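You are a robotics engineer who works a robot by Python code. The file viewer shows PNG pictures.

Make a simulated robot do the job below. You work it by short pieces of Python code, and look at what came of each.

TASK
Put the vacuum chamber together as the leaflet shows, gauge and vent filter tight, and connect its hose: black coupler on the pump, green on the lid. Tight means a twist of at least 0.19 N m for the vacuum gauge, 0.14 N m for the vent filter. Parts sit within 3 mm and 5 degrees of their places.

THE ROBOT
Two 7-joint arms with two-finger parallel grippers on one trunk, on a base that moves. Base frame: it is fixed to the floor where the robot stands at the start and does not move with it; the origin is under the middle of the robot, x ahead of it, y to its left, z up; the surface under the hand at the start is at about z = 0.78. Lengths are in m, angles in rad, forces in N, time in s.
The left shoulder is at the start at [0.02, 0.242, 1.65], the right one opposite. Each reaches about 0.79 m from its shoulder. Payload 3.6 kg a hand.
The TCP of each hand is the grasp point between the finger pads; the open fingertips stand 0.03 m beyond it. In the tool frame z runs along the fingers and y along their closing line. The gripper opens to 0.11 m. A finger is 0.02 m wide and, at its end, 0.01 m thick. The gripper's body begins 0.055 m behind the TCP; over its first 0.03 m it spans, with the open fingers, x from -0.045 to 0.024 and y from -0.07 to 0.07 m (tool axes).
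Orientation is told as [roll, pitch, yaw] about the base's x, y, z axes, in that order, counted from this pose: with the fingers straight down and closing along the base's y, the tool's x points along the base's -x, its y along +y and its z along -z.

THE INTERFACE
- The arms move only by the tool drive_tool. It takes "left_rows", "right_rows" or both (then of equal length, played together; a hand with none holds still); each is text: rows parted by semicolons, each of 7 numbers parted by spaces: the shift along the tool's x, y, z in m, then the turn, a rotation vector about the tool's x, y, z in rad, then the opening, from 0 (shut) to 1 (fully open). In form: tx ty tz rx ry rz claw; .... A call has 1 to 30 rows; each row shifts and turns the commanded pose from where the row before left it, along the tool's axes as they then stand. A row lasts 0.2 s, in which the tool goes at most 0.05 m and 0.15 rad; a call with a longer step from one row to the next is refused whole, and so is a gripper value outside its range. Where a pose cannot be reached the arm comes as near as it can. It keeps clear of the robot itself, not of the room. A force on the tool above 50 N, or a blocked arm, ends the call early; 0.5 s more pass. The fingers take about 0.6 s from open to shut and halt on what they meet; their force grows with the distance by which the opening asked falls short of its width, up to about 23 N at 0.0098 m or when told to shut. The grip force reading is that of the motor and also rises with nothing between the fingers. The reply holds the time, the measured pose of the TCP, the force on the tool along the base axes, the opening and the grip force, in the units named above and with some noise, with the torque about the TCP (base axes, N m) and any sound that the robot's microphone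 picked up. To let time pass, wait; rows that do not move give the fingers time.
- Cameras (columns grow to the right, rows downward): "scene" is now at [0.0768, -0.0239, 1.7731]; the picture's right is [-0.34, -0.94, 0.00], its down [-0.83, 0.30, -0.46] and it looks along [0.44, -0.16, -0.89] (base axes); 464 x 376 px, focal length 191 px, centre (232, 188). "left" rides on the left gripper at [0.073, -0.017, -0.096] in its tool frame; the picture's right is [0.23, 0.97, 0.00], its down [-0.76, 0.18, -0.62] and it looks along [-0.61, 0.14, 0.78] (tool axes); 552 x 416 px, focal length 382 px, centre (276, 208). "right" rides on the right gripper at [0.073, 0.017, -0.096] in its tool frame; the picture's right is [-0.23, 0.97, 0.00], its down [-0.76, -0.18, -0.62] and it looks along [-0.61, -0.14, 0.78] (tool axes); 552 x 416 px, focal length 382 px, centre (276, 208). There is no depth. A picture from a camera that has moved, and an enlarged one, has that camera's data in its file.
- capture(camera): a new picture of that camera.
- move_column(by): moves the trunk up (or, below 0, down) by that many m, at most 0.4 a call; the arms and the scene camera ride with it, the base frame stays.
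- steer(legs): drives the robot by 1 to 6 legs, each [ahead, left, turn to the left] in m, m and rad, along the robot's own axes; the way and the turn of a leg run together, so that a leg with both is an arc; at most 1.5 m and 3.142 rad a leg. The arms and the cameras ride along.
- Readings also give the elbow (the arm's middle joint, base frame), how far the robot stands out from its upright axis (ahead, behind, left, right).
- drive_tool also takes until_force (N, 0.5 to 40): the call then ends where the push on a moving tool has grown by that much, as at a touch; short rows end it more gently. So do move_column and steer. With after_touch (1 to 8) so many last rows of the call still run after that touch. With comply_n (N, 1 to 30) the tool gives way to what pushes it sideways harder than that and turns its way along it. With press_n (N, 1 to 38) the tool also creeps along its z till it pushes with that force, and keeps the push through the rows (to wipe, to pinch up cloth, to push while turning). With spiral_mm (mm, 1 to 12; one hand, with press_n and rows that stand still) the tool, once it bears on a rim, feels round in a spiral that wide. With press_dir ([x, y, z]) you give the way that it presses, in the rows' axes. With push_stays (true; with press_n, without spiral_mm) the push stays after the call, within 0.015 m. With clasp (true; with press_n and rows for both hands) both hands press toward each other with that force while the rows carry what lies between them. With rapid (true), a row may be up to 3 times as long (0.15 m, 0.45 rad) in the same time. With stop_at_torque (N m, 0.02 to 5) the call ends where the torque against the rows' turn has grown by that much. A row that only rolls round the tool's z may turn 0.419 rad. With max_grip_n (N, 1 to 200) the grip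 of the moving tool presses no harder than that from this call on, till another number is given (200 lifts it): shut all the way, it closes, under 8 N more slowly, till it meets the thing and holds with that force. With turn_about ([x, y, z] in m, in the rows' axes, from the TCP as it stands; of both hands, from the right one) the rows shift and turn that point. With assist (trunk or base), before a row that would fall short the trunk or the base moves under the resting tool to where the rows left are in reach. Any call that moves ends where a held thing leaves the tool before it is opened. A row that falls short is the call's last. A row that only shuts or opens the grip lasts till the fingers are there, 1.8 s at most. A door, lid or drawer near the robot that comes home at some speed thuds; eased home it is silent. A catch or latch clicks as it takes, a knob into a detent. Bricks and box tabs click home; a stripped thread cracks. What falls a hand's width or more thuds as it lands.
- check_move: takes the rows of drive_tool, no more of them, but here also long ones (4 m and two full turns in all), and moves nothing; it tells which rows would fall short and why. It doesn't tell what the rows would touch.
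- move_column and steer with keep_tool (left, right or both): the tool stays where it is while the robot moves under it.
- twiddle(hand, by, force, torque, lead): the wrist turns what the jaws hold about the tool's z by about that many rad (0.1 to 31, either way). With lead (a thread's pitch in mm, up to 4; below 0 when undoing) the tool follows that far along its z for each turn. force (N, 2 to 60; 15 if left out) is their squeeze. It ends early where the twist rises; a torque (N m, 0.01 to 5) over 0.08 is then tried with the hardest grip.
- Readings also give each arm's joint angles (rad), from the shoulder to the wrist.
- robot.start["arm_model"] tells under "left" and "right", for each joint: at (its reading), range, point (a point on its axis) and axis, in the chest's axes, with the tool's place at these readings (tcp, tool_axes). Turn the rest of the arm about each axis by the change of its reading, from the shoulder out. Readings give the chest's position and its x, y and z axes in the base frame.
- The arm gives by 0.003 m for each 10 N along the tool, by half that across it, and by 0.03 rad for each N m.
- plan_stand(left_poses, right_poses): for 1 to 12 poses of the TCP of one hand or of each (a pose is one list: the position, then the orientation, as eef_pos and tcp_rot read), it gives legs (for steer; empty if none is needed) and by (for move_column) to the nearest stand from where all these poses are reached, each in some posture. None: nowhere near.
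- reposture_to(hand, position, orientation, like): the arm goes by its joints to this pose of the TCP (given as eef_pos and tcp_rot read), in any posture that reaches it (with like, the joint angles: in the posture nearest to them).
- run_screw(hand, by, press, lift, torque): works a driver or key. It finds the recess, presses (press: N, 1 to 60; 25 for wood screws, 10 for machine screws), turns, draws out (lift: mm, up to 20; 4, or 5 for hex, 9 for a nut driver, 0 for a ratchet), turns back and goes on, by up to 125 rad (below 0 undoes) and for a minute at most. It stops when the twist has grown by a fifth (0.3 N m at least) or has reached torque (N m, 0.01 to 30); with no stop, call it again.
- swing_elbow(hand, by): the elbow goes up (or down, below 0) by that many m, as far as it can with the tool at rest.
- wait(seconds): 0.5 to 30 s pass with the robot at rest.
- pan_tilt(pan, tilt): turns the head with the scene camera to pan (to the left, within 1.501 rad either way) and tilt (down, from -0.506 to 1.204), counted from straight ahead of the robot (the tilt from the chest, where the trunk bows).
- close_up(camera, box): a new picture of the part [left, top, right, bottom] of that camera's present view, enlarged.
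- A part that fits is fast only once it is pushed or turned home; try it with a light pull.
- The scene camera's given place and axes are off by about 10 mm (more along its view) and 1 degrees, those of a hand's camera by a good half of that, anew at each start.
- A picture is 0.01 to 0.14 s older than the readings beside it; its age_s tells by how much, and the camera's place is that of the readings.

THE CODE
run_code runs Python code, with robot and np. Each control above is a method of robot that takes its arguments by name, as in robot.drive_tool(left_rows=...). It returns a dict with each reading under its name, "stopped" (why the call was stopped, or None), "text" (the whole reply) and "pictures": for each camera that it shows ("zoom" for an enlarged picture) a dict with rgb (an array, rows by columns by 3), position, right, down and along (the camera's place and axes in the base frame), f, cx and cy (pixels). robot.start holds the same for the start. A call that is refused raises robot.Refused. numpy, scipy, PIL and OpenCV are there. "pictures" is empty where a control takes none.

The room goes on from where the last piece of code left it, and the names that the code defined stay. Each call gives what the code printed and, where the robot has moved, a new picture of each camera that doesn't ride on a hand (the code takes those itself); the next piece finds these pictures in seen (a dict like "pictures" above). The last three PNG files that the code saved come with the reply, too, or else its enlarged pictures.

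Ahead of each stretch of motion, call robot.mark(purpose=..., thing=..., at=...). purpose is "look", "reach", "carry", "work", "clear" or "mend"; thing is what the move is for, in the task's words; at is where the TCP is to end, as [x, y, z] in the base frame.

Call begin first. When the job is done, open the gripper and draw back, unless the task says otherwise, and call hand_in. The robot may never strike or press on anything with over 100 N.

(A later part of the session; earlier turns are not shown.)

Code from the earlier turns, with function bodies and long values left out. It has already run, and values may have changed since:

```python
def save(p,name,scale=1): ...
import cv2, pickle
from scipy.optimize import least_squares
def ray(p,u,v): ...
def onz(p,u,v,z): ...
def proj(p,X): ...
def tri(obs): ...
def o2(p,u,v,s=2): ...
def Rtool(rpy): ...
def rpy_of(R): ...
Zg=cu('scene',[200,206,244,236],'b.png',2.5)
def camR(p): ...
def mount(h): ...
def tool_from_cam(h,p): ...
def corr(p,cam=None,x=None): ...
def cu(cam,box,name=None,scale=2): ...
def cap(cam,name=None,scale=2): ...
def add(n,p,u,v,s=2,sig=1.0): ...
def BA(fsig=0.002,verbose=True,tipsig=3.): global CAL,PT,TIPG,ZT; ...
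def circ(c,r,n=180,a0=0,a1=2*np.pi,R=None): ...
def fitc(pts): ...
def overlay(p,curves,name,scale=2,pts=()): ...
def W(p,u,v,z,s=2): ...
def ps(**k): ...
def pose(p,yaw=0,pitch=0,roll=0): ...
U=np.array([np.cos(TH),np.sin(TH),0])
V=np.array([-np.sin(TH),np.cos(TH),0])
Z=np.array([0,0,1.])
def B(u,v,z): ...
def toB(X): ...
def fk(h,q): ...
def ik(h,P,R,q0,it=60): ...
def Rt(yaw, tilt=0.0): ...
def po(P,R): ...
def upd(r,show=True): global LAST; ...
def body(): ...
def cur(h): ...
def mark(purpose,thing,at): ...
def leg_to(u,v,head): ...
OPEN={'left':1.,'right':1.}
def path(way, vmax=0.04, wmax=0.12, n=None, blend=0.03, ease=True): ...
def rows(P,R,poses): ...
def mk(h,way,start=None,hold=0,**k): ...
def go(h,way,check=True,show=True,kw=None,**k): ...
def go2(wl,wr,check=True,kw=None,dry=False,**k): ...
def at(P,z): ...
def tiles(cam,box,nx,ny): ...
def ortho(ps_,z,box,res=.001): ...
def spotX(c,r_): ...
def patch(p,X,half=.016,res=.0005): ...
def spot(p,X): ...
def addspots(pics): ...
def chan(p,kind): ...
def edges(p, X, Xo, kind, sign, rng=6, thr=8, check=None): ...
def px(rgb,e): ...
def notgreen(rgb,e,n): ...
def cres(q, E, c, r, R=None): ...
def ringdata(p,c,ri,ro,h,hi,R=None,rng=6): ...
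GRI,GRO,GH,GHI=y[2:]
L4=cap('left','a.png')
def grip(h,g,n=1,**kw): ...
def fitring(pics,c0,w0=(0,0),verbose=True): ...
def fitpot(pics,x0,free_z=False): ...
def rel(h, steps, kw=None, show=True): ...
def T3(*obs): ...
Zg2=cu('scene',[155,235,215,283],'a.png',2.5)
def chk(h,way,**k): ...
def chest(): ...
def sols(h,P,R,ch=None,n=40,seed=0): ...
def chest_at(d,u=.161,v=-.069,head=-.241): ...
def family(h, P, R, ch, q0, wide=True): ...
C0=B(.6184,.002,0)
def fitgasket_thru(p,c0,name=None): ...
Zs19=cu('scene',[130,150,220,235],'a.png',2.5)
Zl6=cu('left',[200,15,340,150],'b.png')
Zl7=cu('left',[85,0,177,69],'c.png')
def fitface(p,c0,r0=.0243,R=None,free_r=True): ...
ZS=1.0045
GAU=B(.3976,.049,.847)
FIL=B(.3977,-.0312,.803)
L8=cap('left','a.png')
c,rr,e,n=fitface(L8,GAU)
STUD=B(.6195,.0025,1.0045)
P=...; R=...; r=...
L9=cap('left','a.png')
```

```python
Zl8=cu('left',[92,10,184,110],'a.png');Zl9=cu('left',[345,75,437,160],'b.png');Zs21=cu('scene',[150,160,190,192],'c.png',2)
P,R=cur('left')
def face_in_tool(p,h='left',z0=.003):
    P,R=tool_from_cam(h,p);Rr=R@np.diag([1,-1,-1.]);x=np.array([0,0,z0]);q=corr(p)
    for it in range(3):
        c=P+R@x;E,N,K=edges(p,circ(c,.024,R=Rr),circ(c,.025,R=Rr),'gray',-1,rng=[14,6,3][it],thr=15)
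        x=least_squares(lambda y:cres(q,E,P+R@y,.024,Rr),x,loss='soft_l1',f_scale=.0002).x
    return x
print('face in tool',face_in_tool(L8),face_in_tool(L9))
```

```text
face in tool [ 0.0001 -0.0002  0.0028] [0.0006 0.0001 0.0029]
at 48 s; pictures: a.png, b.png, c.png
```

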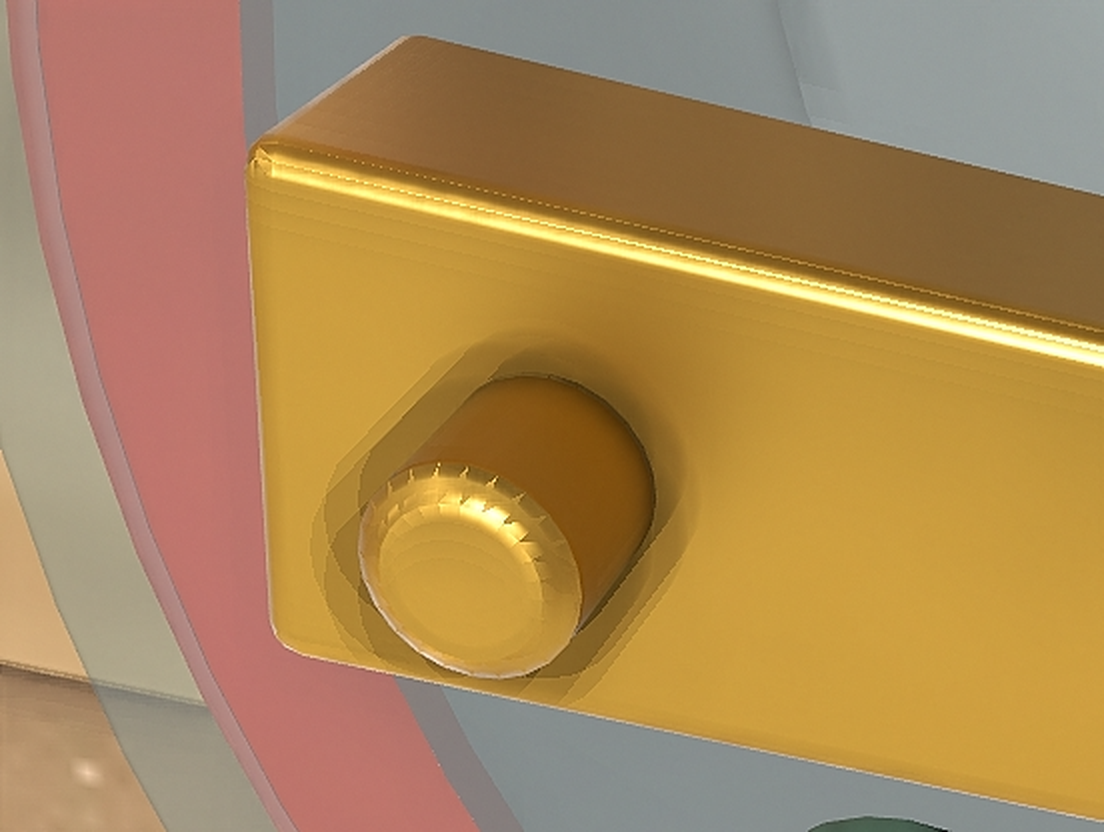

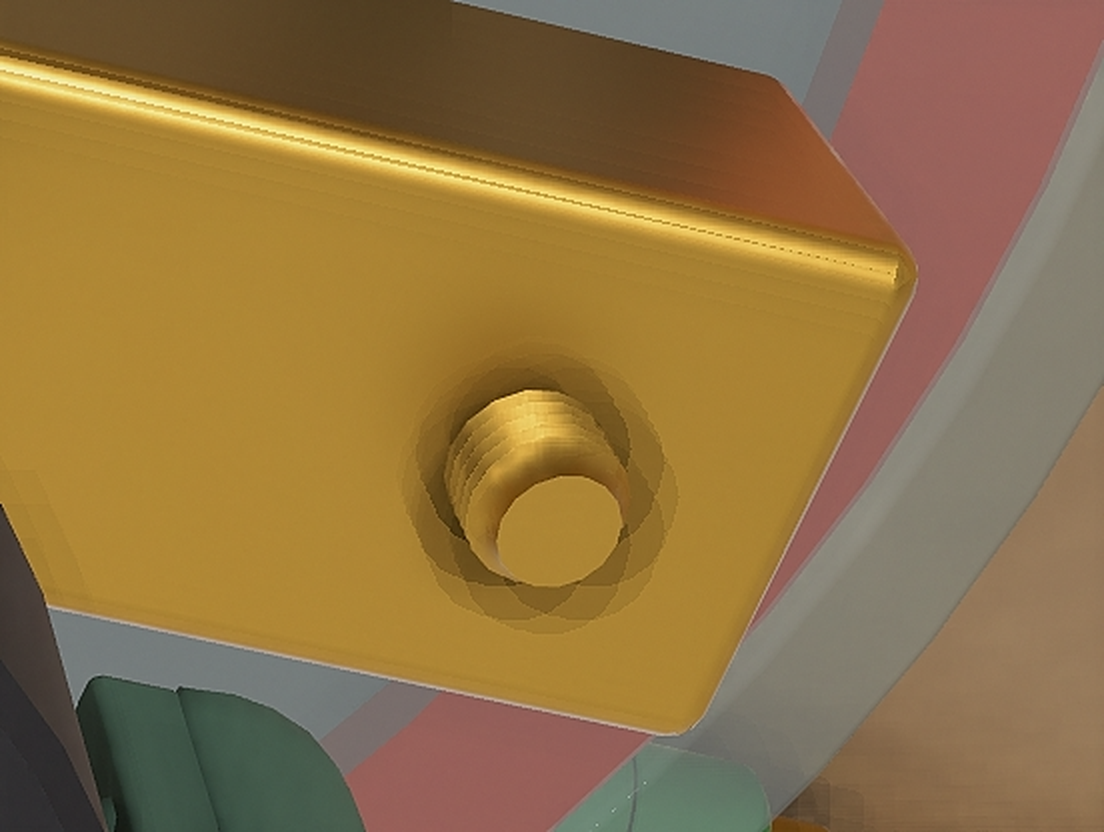

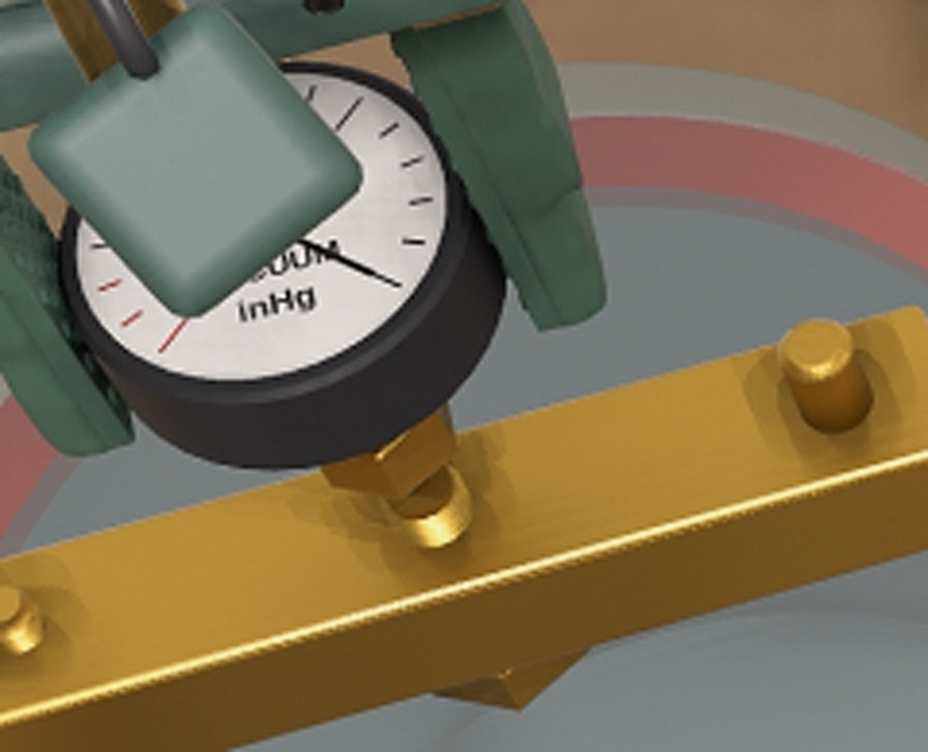

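```python
P,R=cur('left');ft=face_in_tool(L9);face=P+R@ft;nut=face+R[:,2]*.058
for z in (1.003,1.0045,1.006):
    a=W(Zl8,461,582,z+.008);b=W(Zl9,560,531,z);m=(a+b)/2;print(z,toB(a),toB(b),np.linalg.norm((a-b)[:2]),'mid-nut',toB(at(m,z)-nut))
print('nut',toB(nut),'tool z',toB(R[:,2]))
c,rr,e,n=fitface(Zs21,face);print('scene face',toB(c),rr,e,n)
hexb=[W(Zs21,u,v,nut[2]) for u,v in [(329,484),(397,503),(455,462)]];print([toB(x) for x in hexb],'centre',toB(hexb[0]+hexb[2]-hexb[1]))
print('scene nipple',toB(W(Zs21,817,345,1.0125)),'mid',toB(W(Zs19,504,338,1.0045,2.5)))
```

```text
1.003 [ 0.6194 -0.058   1.011 ] [0.6192 0.0644 1.003 ] 0.12240002137001621 mid-nut [ 0.0002 -0.0003 -0.0125]
1.0045 [ 0.6187 -0.0575  1.0125] [0.6185 0.0638 1.0045] 0.12128884350700567 mid-nut [-0.0004 -0.0004 -0.011 ]
1.006 [ 0.618  -0.0571  1.014 ] [0.6179 0.0631 1.006 ] 0.12017767412816707 mid-nut [-0.0011 -0.0005 -0.0095]
nut [0.619  0.0035 1.0155] tool z [ 0.0005  0.0002 -1.    ]
scene face [0.6207 0.0038 1.0735] 0.024053259366142284 6.662951932091994e-05 138
[array([0.6176, 0.0134, 1.0155]), array([0.6114, 0.0048, 1.0155]), array([ 0.6156, -0.0042,  1.0155])] centre [0.6218 0.0044 1.0155]
scene nipple [ 0.6206 -0.0573  1.0125] mid [0.6213 0.003  1.0045]
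at 48 s; pictures: none, as the robot has not moved
```

```python
r=rel('left',[(B(-.0003,-.0006,-.004),)]+[(B(0,0,-.0025),)]*7,kw=dict(until_force=3))
L10=cap('left');Zs22=cu('scene',[150,160,190,192],'c.png',2)
P,R=cur('left');ft=face_in_tool(L10);face=P+R@ft;print('face in tool',ft,'nut',toB(face+R[:,2]*.058))
c,rr,e,n=fitface(Zs22,face);print('scene face',toB(c),rr,e,n)
```

```text
t 49.2 stopped: stopped in row 6 (left hand): the force on the tool changed by as much as was asked; the commanded pose now lies on the row's line, as far along as the tool got
   left joints allow a turn about the tool's z of : [4.538, -1.396]
   stopped in row 6 (left hand) : the force on the tool changed by as much as was asked; the commanded pose now lies on the row's line, as far along as the tool got
left B [0.6196 0.0015 1.0626] rpy [-0.001  0.001 -0.24 ] F(B) [-0.8  0.4 -1.8] T [ 0.022  0.036 -0.03 ] gap 0.0533 grip 13.7 q [0.831, 0.209, -1.0, 1.374, 1.496, -2.114, 1.611] elb [0.4234 0.2106 1.2353]
face in tool [0.0005 0.0002 0.0032] nut [0.6187 0.0025 1.0024]
scene face [0.6195 0.003  1.0604] 0.024010195842120392 1.2183981605509361e-05 138
at 49 s; pictures: scene, c.png
```

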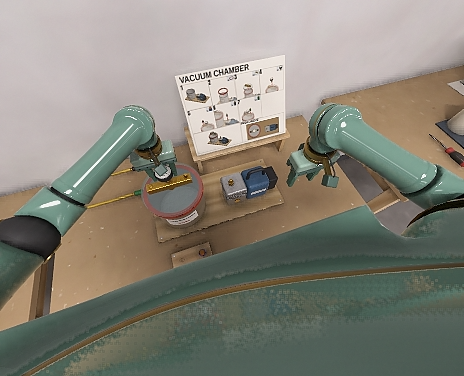

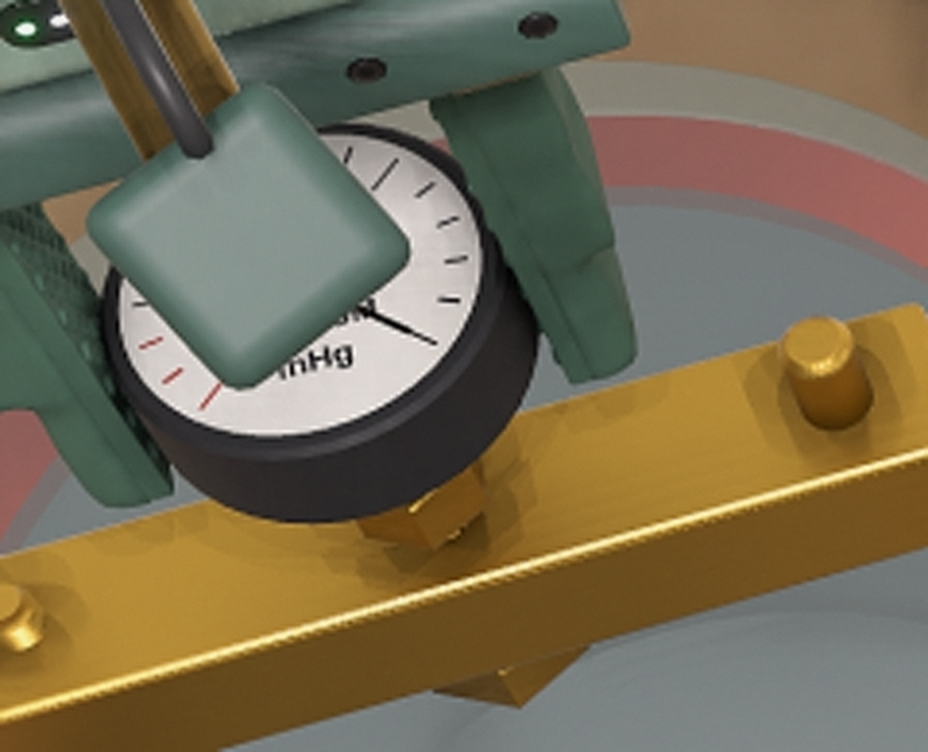

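```python
def turn(h,ang,step=.25,g=0,hold=0,lead=0,**kw):
    n=int(np.ceil(abs(ang)/step));a=ang/n
    rw='; '.join(['0 0 %.6f 0 0 %.5f %.4f'%(a*lead/2/np.pi,a,g)]*n+['0 0 0 0 0 0 %.4f'%g]*hold)
    r=robot.drive_tool(**{h+'_rows':rw},**kw);OPEN[h]=g;return upd(r,h)
mark('work','vacuum gauge',at(STUD,1.058))
r=turn('left',4.0,step=.25,hold=2,press_n=4,stop_at_torque=.12)
L11=cap('left','a.png');Zs23=cu('scene',[150,160,190,192],'c.png',2)
P,R=cur('left');ft=face_in_tool(L11);face=P+R@ft;print('face in tool',ft,'nut',toB(face+R[:,2]*.058))
```

```text
t 53.1 stopped: None
   left_mean force : [-6.31, 4.66, 2.58]
   right_mean force : [-0.03, 0.09, 0.06]
   left joints allow a turn about the tool's z of : [0.524, -5.411]
left B [0.6176 0.0039 1.0628] rpy [ 0.003 -0.006  2.038] F(B) [-6.5  2.9  2.2] T [ 0.048 -0.029  0.04 ] gap 0.0536 grip 13.5 q [0.906, 0.251, -1.131, 1.374, 1.553, -2.012, -2.388] elb [0.4346 0.2258 1.2494]
face in tool [-0.0002  0.0002  0.0032] nut [0.6158 0.0033 1.0012]
at 53 s; pictures: scene, a.png, c.png
```

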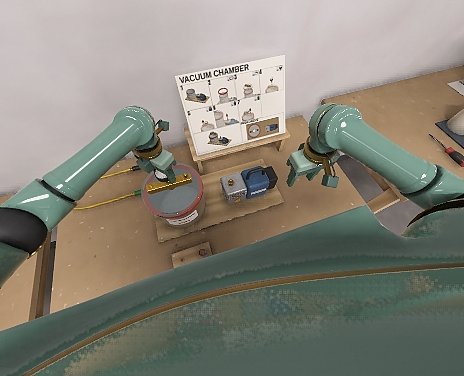

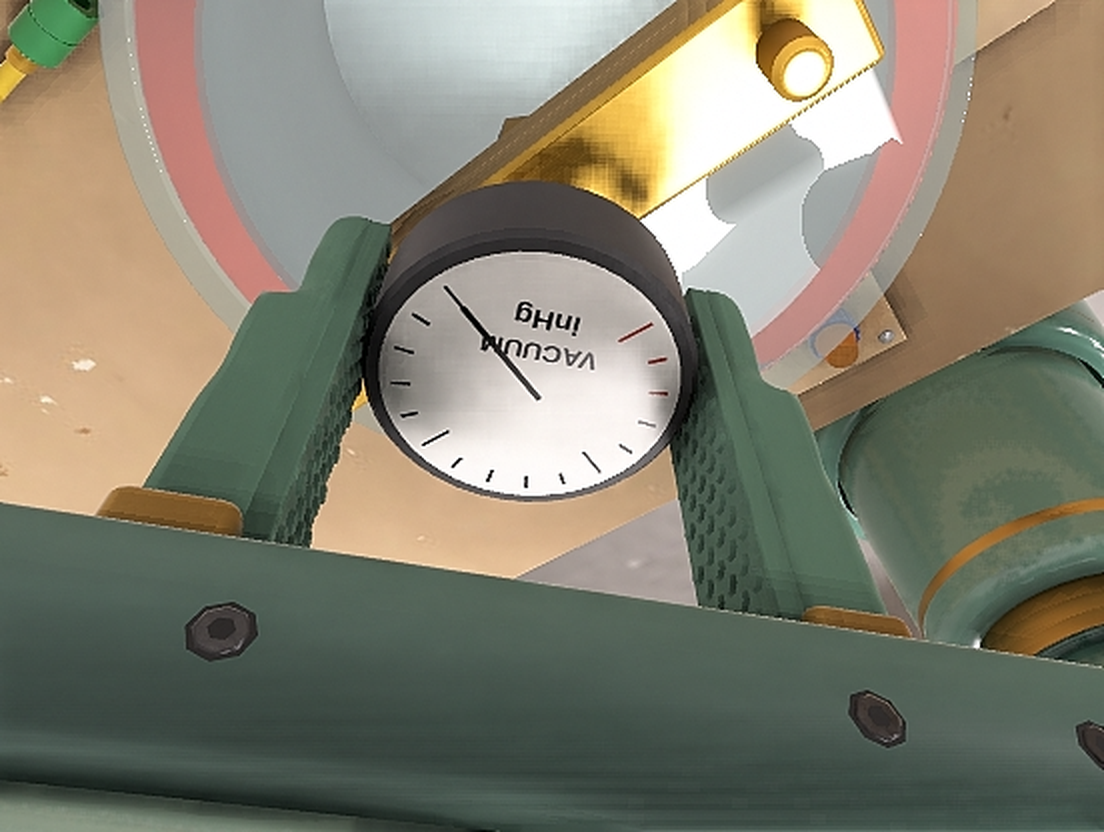

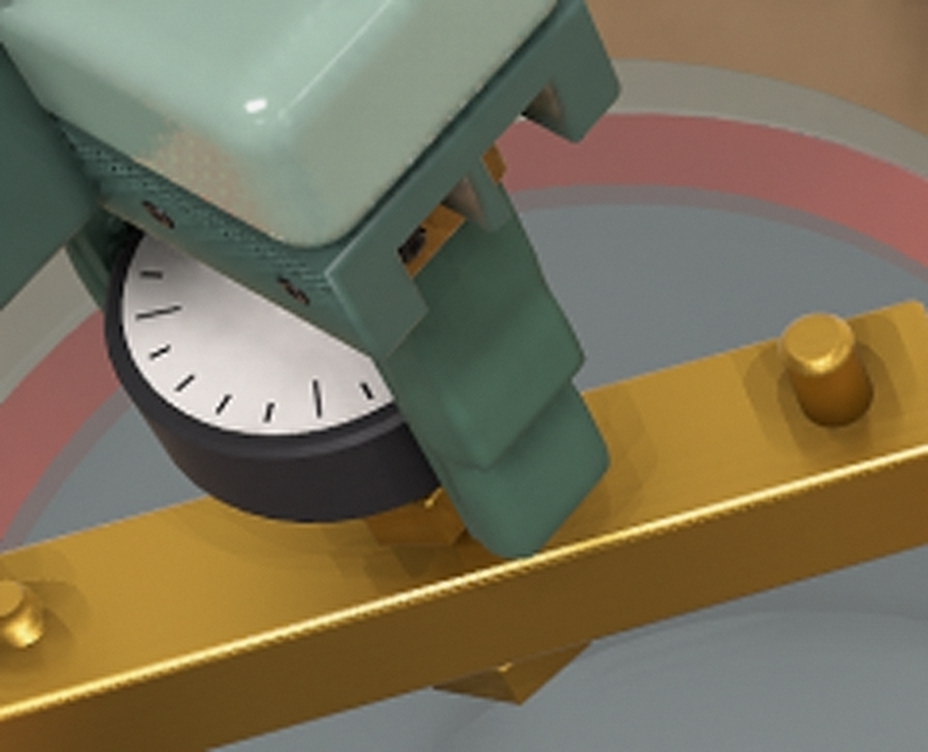

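```python
def ring_in_hand(p,c0,h='left'):
    # gasket's outer top edge seen through the lid, free in 3D
    x=np.array(c0,float);q=corr(p)
    for it in range(3):
        X=circ(x,GRO,n=720);nr=(X-x)/GRO;fac=(nr*(q['position']-X)).sum(1)
        E,N,K=edges(p,X,X+nr*.001,'red',-1,rng=[10,5,3][it],thr=4,check=lambda rgb,e,n:px(rgb,e-4*n)[0]>px(rgb,e-4*n)[1]+30 and px(rgb,e+4*n).min()>80)
        E=E[fac[K]<0];s=least_squares(lambda y:cres(q,E,y,GRO),x,loss='soft_l1',f_scale=.0002);x=s.x
    return x,len(E),np.median(np.abs(s.fun))
for p in (L9,L10,L11):
    P,R=tool_from_cam('left',p);g,n,e=ring_in_hand(p,at(C0,.945));print(toB(g),n,e,'face-gasket',toB(P+R@face_in_tool(p)-g))
from scipy.signal import fftconvolve
def shift(pa,pb,box):
    x0,y0,x1,y1=[int(v) for v in box];a=cv2.cvtColor(pa['rgb'],cv2.COLOR_RGB2GRAY).astype('f4');b=cv2.cvtColor(pb['rgb'],cv2.COLOR_RGB2GRAY).astype('f4')
    m=12;X0,Y0=max(0,x0-m),max(0,y0-m);res=cv2.matchTemplate(b[Y0:y1+m,X0:x1+m],a[y0:y1,x0:x1],cv2.TM_CCOEFF_NORMED);j,i=np.unravel_index(res.argmax(),res.shape)
    sub=lambda l,c,r:.5*(l-r)/(l-2*c+r)
    try: return np.array([i+sub(*res[j,i-1:i+2])+X0-x0,j+sub(*res[j-1:j+2,i])+Y0-y0]),res.max()
    except Exception: return np.array([i+X0-x0,j+Y0-y0]),res.max()
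print('nipple',shift(Zs22,Zs23,(380,150,450,225)),'gasket',shift(Zs22,Zs23,(330,25,450,115)),'gauge',shift(Zs22,Zs23,(50,195,170,265)),'px/mm',Zs22['f']/650)
```

```text
[0.6181 0.0019 0.9439] 216 0.0002047895081368628 face-gasket [0.0009 0.0015 0.1296]
[0.6187 0.0016 0.9441] 212 0.00017502389719462053 face-gasket [0.0001 0.0008 0.1163]
[0.615  0.0018 0.9445] 221 0.00015234382059618745 face-gasket [0.001  0.0014 0.1146]
nipple (array([ 0.0646, -1.6298]), np.float32(0.9917219)) gasket (array([ 4.6063, -0.0671]), np.float32(0.9703474)) gauge (array([ 2.6308, -0.3214]), np.float32(0.8939806)) px/mm 3.4023076923076925
at 53 s; pictures: none, as the robot has not moved
```

```python
r=rel('left',[(B(-.0011,.0004,.0005),)],show=False);print(r['left_contact_force'])
r=upd(robot.twiddle(hand='left',by=18,force=10,torque=.25,lead=2.0),'left');print(r['text'][-600:])
L12=cap('left','a.png');Zs24=cu('scene',[150,160,190,192],'c.png',2)
for p in (L12,):
    P,R=tool_from_cam('left',p);g,n,e=ring_in_hand(p,at(C0,.945));print(toB(g),n,e,'face-gasket',toB(P+R@face_in_tool(p)-g),face_in_tool(p))
```

```text
[-4.5, 2.3, 1.5]
t 116.5 stopped: None
   left_mean force : [0.09, -0.27, 0.0]
   right_mean force : [0.02, -0.14, -0.04]
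   fingers rolled : 17.994
   strokes : 7
left B [0.6198 0.0026 1.0577] rpy [-0.011 -0.007  2.892] F(B) [ 0.6 -0.2  0.9] T [ 0.005 -0.019  0.02 ] gap 0.0684 grip 0.1 q [1.018, 0.284, -1.325, 1.358, 1.616, -1.855, -1.545] elb [0.448  0.2337 1.2771]
ontact_force: [0.3, 0.4, -0.8]
right_mean force: [0.02, -0.14, -0.04]
right_ft_torque: [-0.05, -0.01, -0.02]
right_finger_gap: 0.0549
right_gripper_force: 0.1
right_joint angles: [0.063, 0.899, -0.309, 2.257, 1.73, -2.292, 1.56]
right_elbow: [0.085, -0.5846, 1.2394]
trunk travel left (down, up): [-0.55, 0.213]
robot x, y, heading: [0.1395, -0.1041, -0.245]
stands out: [0.56, 0.317, 0.374, 0.559]
chest position: [0.1441, -0.1063, 1.4361]
chest axes: [[0.9711, -0.2381, -0.0151], [0.2382, 0.9712, 0.0001], [0.0147, -0.0037, 0.9999]]
head pan, tilt: [-0.344, 1.089]
fingers rolled: 17.994
strokes: 7
[0.6148 0.0003 0.9444] 216 9.26478424266089e-05 face-gasket [0.0011 0.0013 0.1106] [-0.0011  0.0002  0.0017]
at 117 s; pictures: scene, a.png, c.png
```

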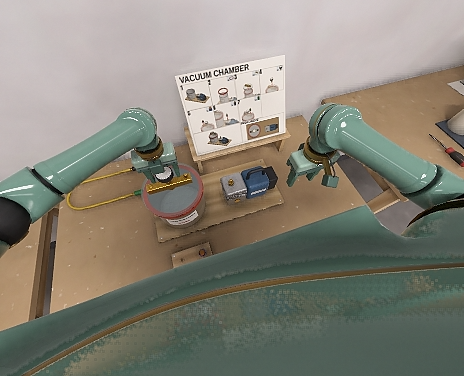

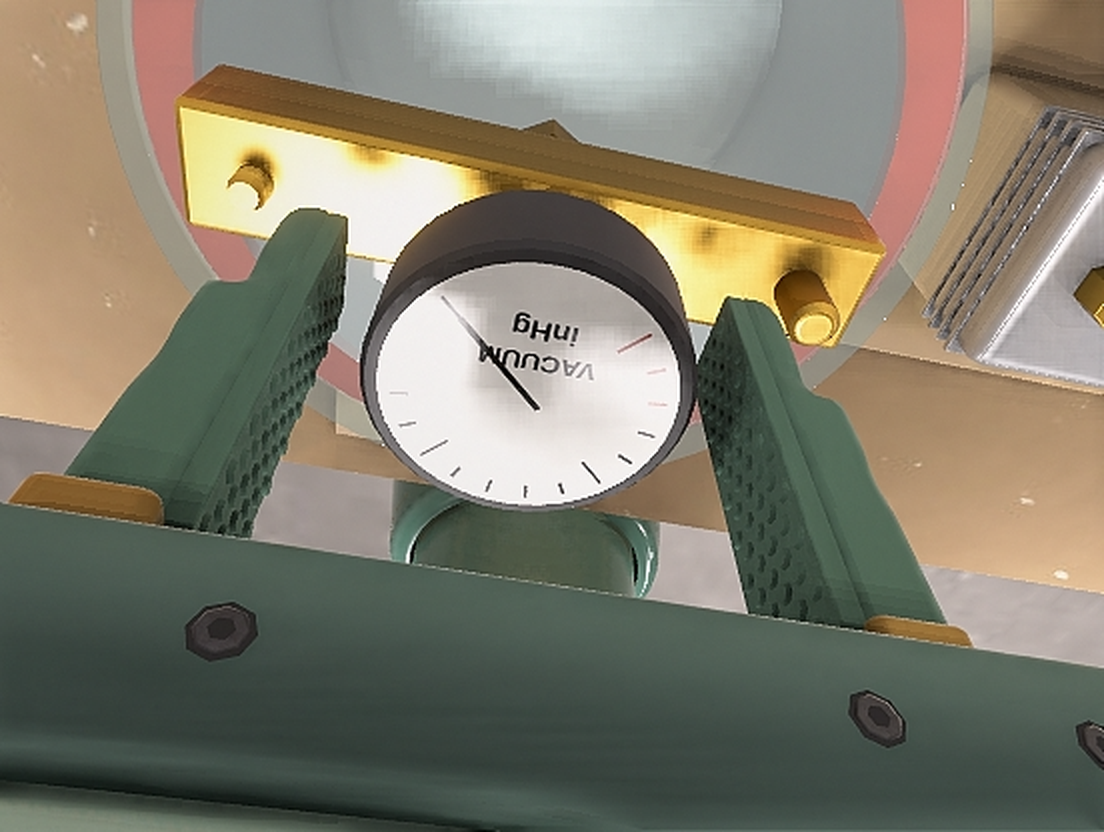

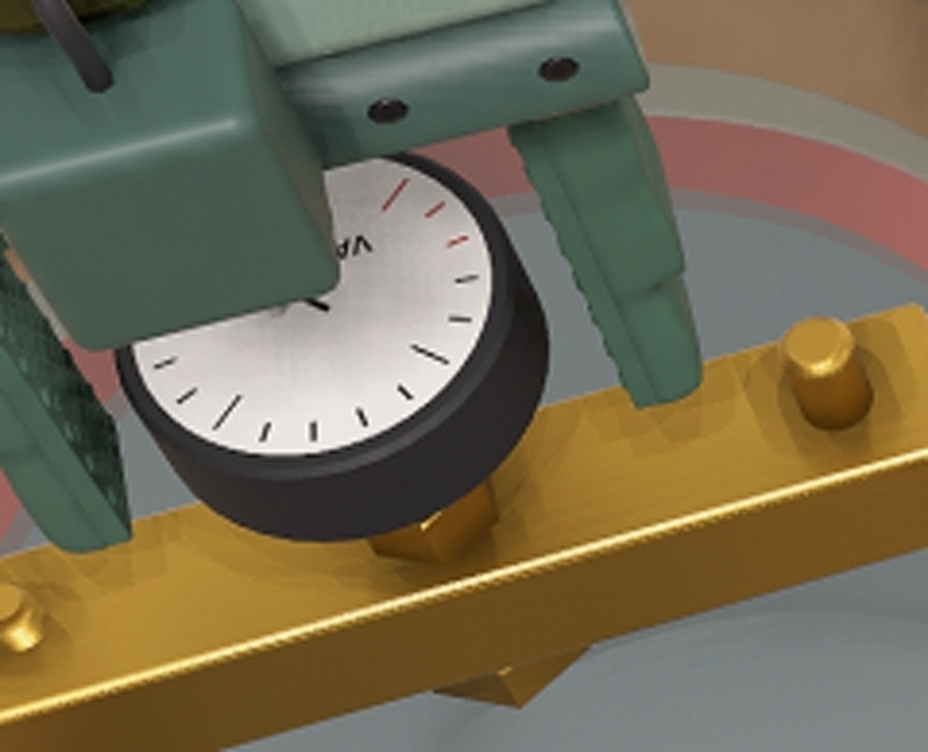

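```python
r=upd(robot.twiddle(hand='left',by=8,force=10,torque=.25,lead=1.4),'left');print(r['text'][-500:])
L13=cap('left','a.png');Zs25=cu('scene',[150,160,190,192],'c.png',2)
for p in (L13,):
    P,R=tool_from_cam('left',p);g,n,e=ring_in_hand(p,at(C0,.945));print(toB(g),n,e,'face-gasket',toB(P+R@face_in_tool(p)-g),face_in_tool(p))
```

```text
t 139.1 stopped: the twist at the wrist rose to the torque asked for
   left_mean force : [0.1, 0.26, 0.15]
   right_mean force : [0.03, -0.12, 0.05]
   fingers rolled : 2.88
   strokes : 3
left B [0.6193 0.0016 1.0566] rpy [-0.01  -0.002 -2.709] F(B) [ 1.4 -0.1 -0.7] T [0.003 0.032 0.   ] gap 0.068 grip 0.0 q [1.03, 0.286, -1.347, 1.354, 1.62, -1.831, -0.866] elb [0.4511 0.2311 1.2783]
right_joint angles: [0.063, 0.899, -0.309, 2.257, 1.73, -2.292, 1.56]
right_elbow: [0.085, -0.5846, 1.2394]
trunk travel left (down, up): [-0.55, 0.213]
robot x, y, heading: [0.1395, -0.1042, -0.245]
stands out: [0.53, 0.317, 0.374, 0.559]
chest position: [0.1442, -0.1064, 1.4361]
chest axes: [[0.9711, -0.2381, -0.0152], [0.2382, 0.9712, 0.0001], [0.0147, -0.0037, 0.9999]]
head pan, tilt: [-0.344, 1.089]
fingers rolled: 2.88
strokes: 3
stopped: the twist at the wrist rose to the torque asked for
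[ 0.6162 -0.      0.9443] 218 0.00012256800714836175 face-gasket [0.0011 0.0016 0.111 ] [-0.0014 -0.0002  0.0008]
at 139 s; pictures: scene, a.png, c.png
```

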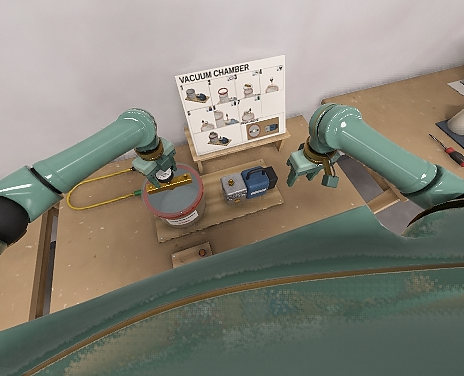

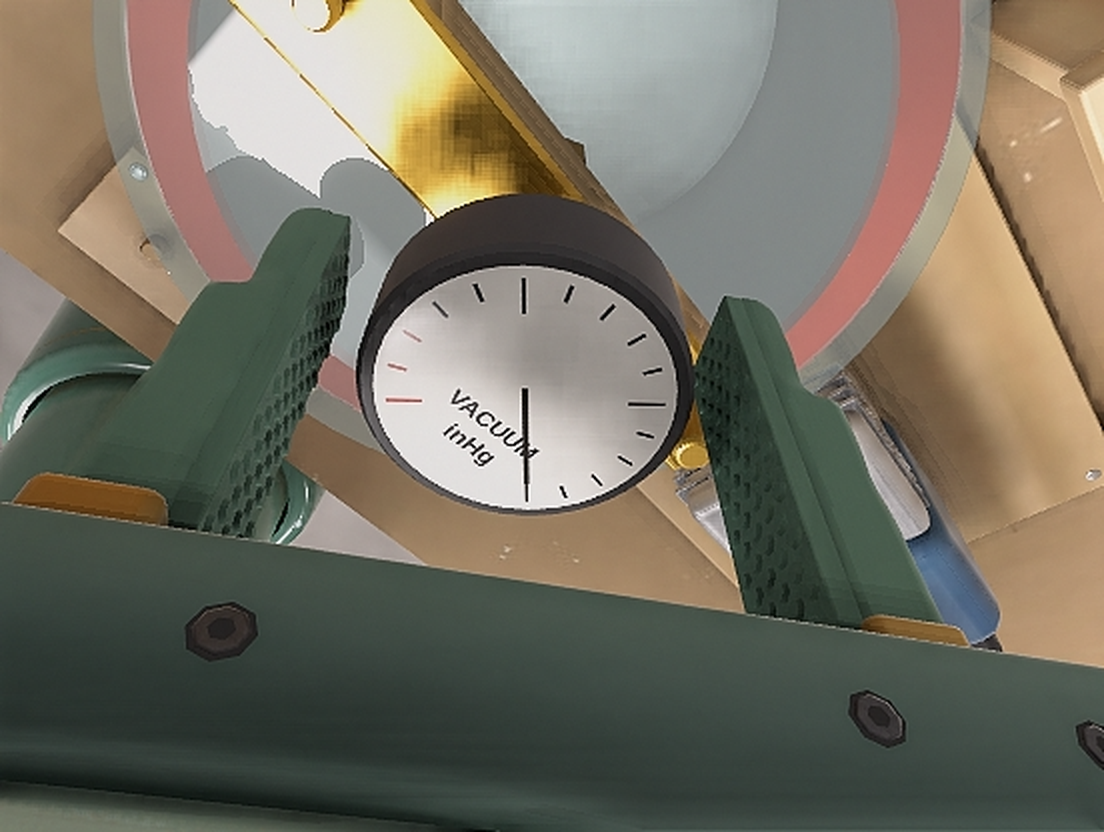

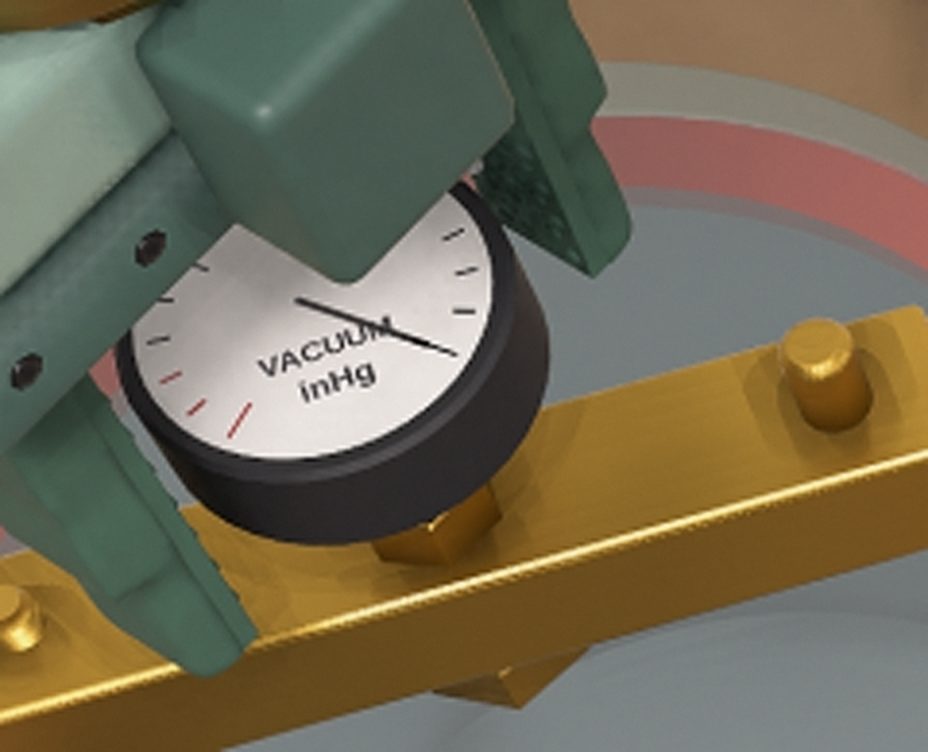

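```python
def on_tool_x(p,u,v,x,h='left',s=2):
    P,R=tool_from_cam(h,p);o,d=ray(corr(p),u/s,v/s);o=R.T@(o-P);d=R.T@d;return o+d*(x-o[0])/d[0]
for x in (.010,.012):
    print(x,[np.round(on_tool_x(L4,u,v,x)*1000,1).tolist() for u,v in [(430,233),(370,236),(346,298),(310,301),(290,345),(213,498),(172,525),(653,282),(700,295),(722,372),(757,386),(832,608)]])
Zs26=cu('scene',[130,140,220,225],'a.png',2.5)
def clear_fil(phi,g,t=.021,w=.012): 
    cx,cy=.06*np.cos(phi),.06*np.sin(phi);return np.hypot(max(cx-w,0),max(cy-g/2-t,0))-.027
print([(d,round(clear_fil(np.radians(d),.034)*1000,1),round(clear_fil(np.radians(d),.027)*1000,1)) for d in (35,40,43,45,50)])
print(chk('left',[(cur('left')[0]+Z*.045,cur('left')[1],.62),(B(.5,-.005,1.09),Rt(-2.1),.5),(B(.41,-.03,.97),Rt(-1.7),.45),(at(FIL,.88),Rt(-np.pi/2),.45),(at(FIL,.8225),Rt(-np.pi/2),.45)]))
```

```text
0.01 [[10.0, -20.5, 29.1], [10.0, -29.9, 23.5], [10.0, -29.5, 3.0], [10.0, -34.1, 0.4], [10.0, -33.9, -10.9], [10.0, -34.1, -39.3], [10.0, -36.5, -43.6], [10.0, 20.2, 28.2], [10.0, 28.9, 26.9], [10.0, 28.8, 2.8], [10.0, 34.2, 0.8], [10.0, 33.9, -41.4]]
0.012 [[12.0, -20.2, 25.1], [12.0, -29.3, 19.7], [12.0, -29.0, -0.1], [12.0, -33.4, -2.7], [12.0, -33.2, -13.6], [12.0, -33.4, -41.1], [12.0, -35.7, -45.3], [12.0, 19.1, 24.2], [12.0, 27.6, 23.0], [12.0, 27.5, -0.4], [12.0, 32.7, -2.3], [12.0, 32.4, -43.1]]
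[(35, np.float64(10.1), np.float64(10.1)), (40, np.float64(7.0), np.float64(7.2)), (43, np.float64(5.0), np.float64(5.5)), (45, np.float64(3.7), np.float64(4.4)), (50, np.float64(0.7), np.float64(1.9))]
('every row is in reach', 14)
at 139 s; pictures: scene, a.png
```

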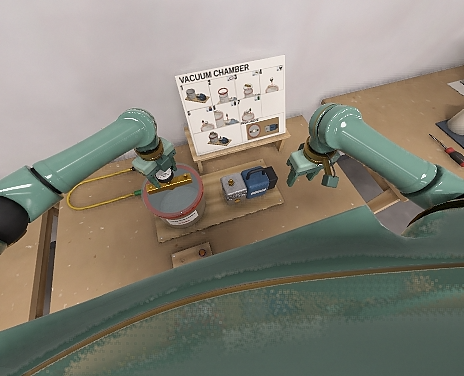

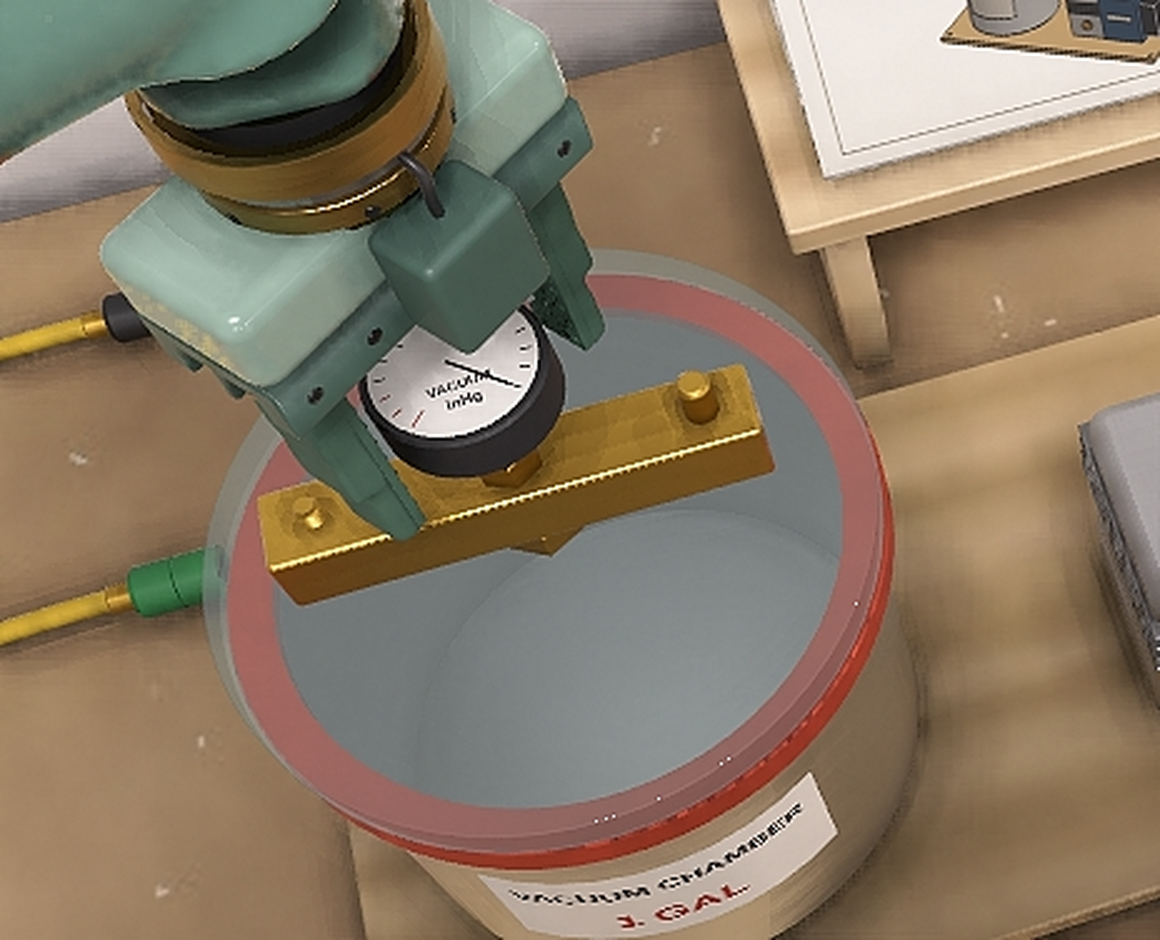

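```python
OPEN['left']=.62
P,R=cur('left')
mark('clear','vacuum gauge',P+Z*.045)
r=go('left',[(P+Z*.042,R,.62)],vmax=.025,show=False)
mark('reach','vent filter',at(FIL,.8225))
r=go('left',[(B(.50,-.01,1.095),Rt(-2.1),.5),(B(.41,-.03,.98),Rt(-1.7),.45),(at(FIL,.91),Rt(-np.pi/2),.42),(at(FIL,.862),Rt(-np.pi/2),.42)],vmax=.04)
L14=cap('left','a.png');print(toB(cur('left')[0]));Zl10=cu('left',[215,60,335,170],'b.png')
```

```text
4 rows
12 rows
t 143.3 stopped: None
   left joints allow a turn about the tool's z of : [3.665, -3.316]
left B [ 0.3963 -0.0299  0.8626] rpy [-0.001  0.001 -1.809] F(B) [ 0.4 -0.9  0.1] T [ 0.     0.041 -0.01 ] gap 0.0465 grip 0.1 q [0.592, 0.271, -1.67, 1.482, 1.004, -1.443, 0.302] elb [0.3498 0.2258 1.1778]
[ 0.3963 -0.0315  0.8633]
at 143 s; pictures: scene, a.png, b.png
```

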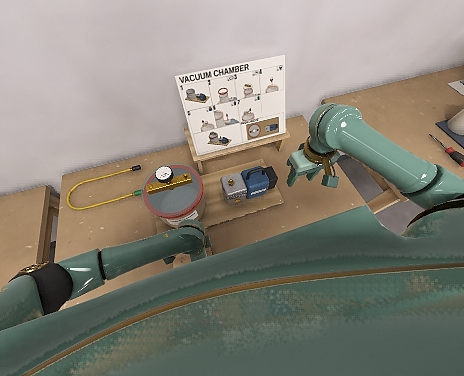

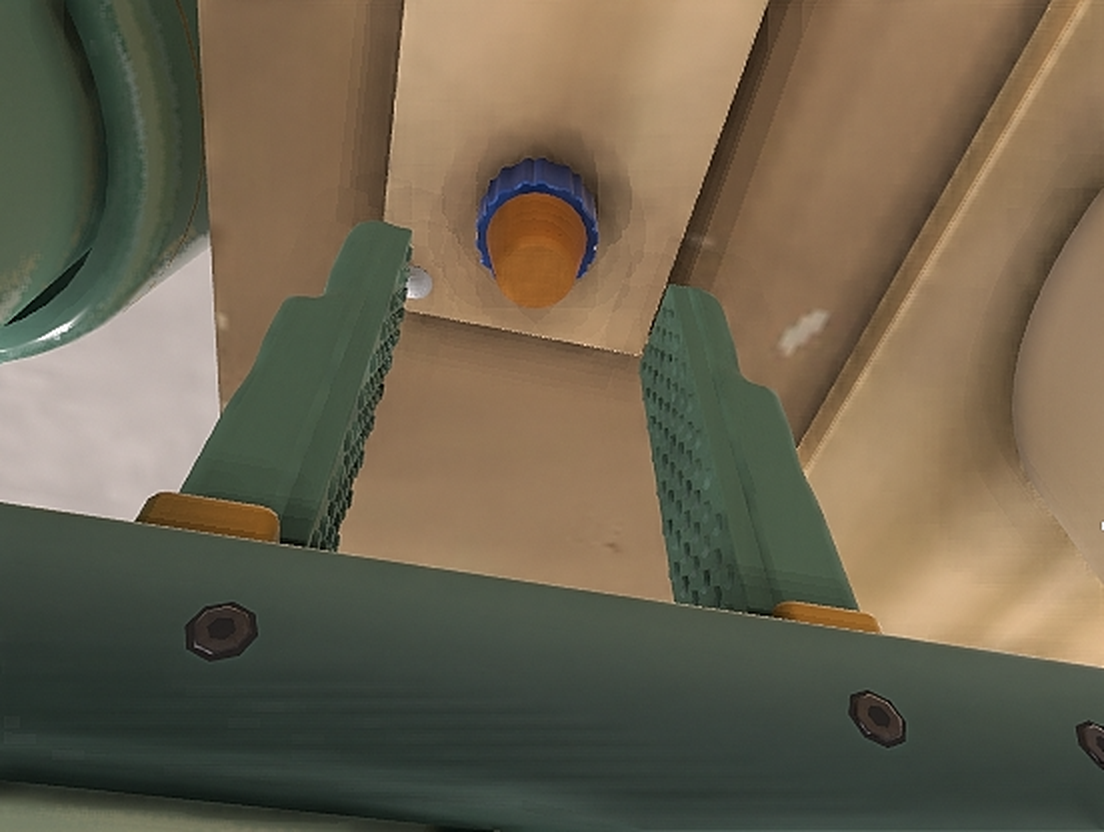

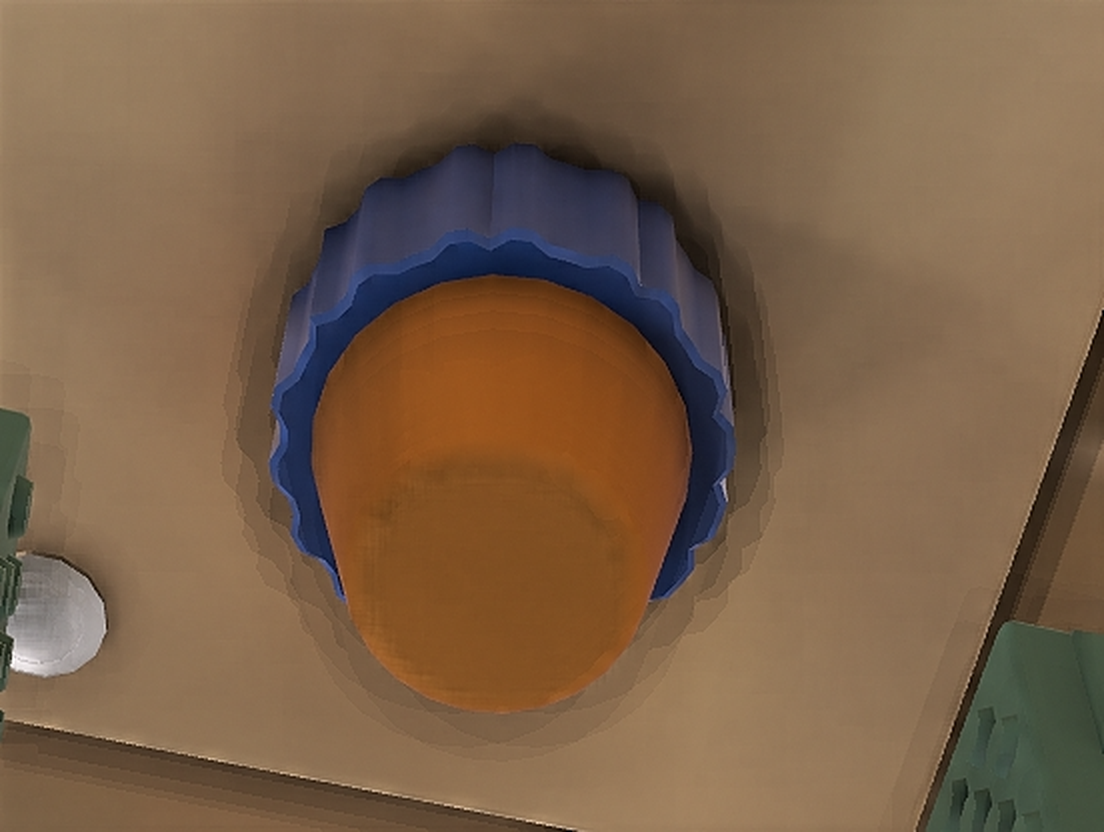

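```python
KP=[(273,400),(270,467),(313,319),(356,276),(466,229),(520,229),(618,265),(672,295),(722,375),(735,445),(726,510),(693,565),(299,545)]
for z in (.801,.803,.805):
    a=fitc([W(Zl10,u,v,z) for u,v in KP]);print(z,toB(np.r_[a[0],z]),a[1:])
print([(z,toB(W(Zl10,520,143,z))) for z in (.788,.79)],toB(W(Zl10,520,229,.803)))
a=fitc([W(Zl10,u,v,.803) for u,v in KP]);FIL=np.r_[a[0],.803]
r=go('left',[(at(FIL,.8228),Rt(-np.pi/2),.36)],vmax=.015)
Zl11=cu('left',[205,95,325,205],'b.png');print(toB(cur('left')[0]))
```

```text
0.801 [ 0.3971 -0.0344  0.801 ] (np.float64(0.01367555256616034), np.float64(0.00012323421077002484))
0.803 [ 0.3969 -0.0334  0.803 ] (np.float64(0.013501921189122211), np.float64(0.00012166957010122204))
0.805 [ 0.3967 -0.0325  0.805 ] (np.float64(0.013328289812096349), np.float64(0.00012010492943240218))
[(0.788, array([ 0.3949, -0.0207,  0.788 ])), (0.79, array([ 0.3948, -0.02  ,  0.79  ]))] [ 0.395 -0.02   0.803]
5 rows
t 144.6 stopped: None
   left joints allow a turn about the tool's z of : [3.491, -3.316]
left B [ 0.3984 -0.0311  0.8231] rpy [-0.001  0.003 -1.809] F(B) [ 0.2  0.6 -0.3] T [-0.002  0.01   0.02 ] gap 0.0405 grip 0.1 q [0.55, 0.202, -1.681, 1.285, 0.944, -1.295, 0.195] elb [0.3418 0.2069 1.1672]
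[ 0.3969 -0.0325  0.8234]
at 145 s; pictures: scene, b.png
```

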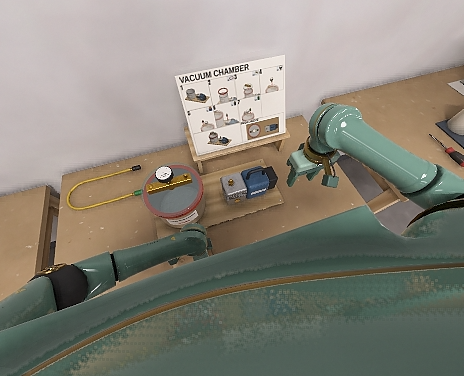

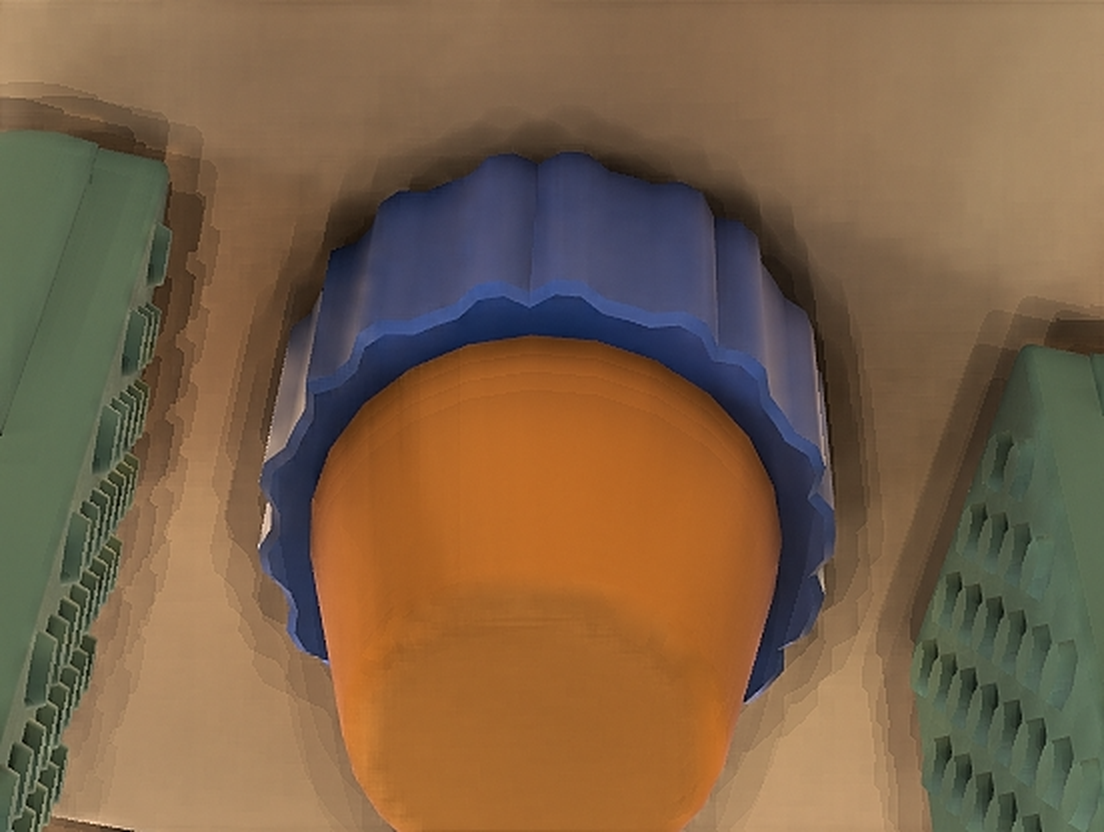

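```python
def knurl_in_tool(p,pts,h='left',rad=.0135):
    P,R=tool_from_cam(h,p);Rr=R@np.diag([1,-1,-1.]);q=corr(p);E=np.array(pts)/2
    s=least_squares(lambda y:cres(q,E,P+R@y,rad,Rr),[0,0,.02]);return s.x,np.std(s.fun)
KP2=[(261,470),(258,549),(309,382),(367,323),(497,281),(568,281),(690,314),(752,357),(818,449),(835,533),(824,604),(781,670),(290,633)]
k,e=knurl_in_tool(Zl11,KP2);print(k,e)
FST=B(.6186,.0634,1.0045)
if abs(k[0])<.0015 and abs(k[1])<.002:
    r=grip('left',0,max_grip_n=10)
    mark('carry','vent filter',at(FST,1.036))
    if .022<r['left_finger_gap']<.03:
        P,R=cur('left');Y0=np.radians(-35)
        r=go('left',[(P+Z*.07,R,0),(B(.42,0,1.0),Rt(-1.25),0),(B(.51,.06,1.075),Rt(-.85),0),(at(FST-U*.015+V*.002,1.075),Rt(Y0),0),(at(FST,1.062),Rt(Y0),0)],vmax=.035,blend=.02)
L15=cap('left','a.png');Zs27=cu('scene',[130,160,170,192],'c.png',2);Zl12=cu('left',[200,55,340,205],'b.png');print(toB(cur('left')[0]))
```

```text
[-0.0002 -0.0005  0.0195] 7.700680293508654e-05
t 145.8 stopped: None
   left_mean force : [-0.11, -0.04, 0.53]
   right_mean force : [-0.26, -0.01, 0.09]
   left joints allow a turn about the tool's z of : [3.491, -3.316]
left B [ 0.3987 -0.0314  0.8234] rpy [-0.003  0.003 -1.809] F(B) [ 0.2 -0.1  0.1] T [0.007 0.012 0.03 ] gap 0.0254 grip 9.0 q [0.552, 0.202, -1.679, 1.283, 0.948, -1.297, 0.194] elb [0.3418 0.2069 1.1672]
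14 rows
t 149.1 stopped: None
   left joints allow a turn about the tool's z of : [3.84, -2.094]
left B [0.6178 0.0656 1.0626] rpy [-0.002 -0.007 -0.851] F(B) [ 0.   0.3 -0.9] T [-0.022  0.005  0.01 ] gap 0.0254 grip 9.0 q [1.002, 0.468, -1.297, 1.491, 1.634, -1.827, 0.93] elb [0.4323 0.285  1.2847]
[0.6179 0.0648 1.0635]
at 149 s; pictures: scene, a.png, c.png, b.png
```

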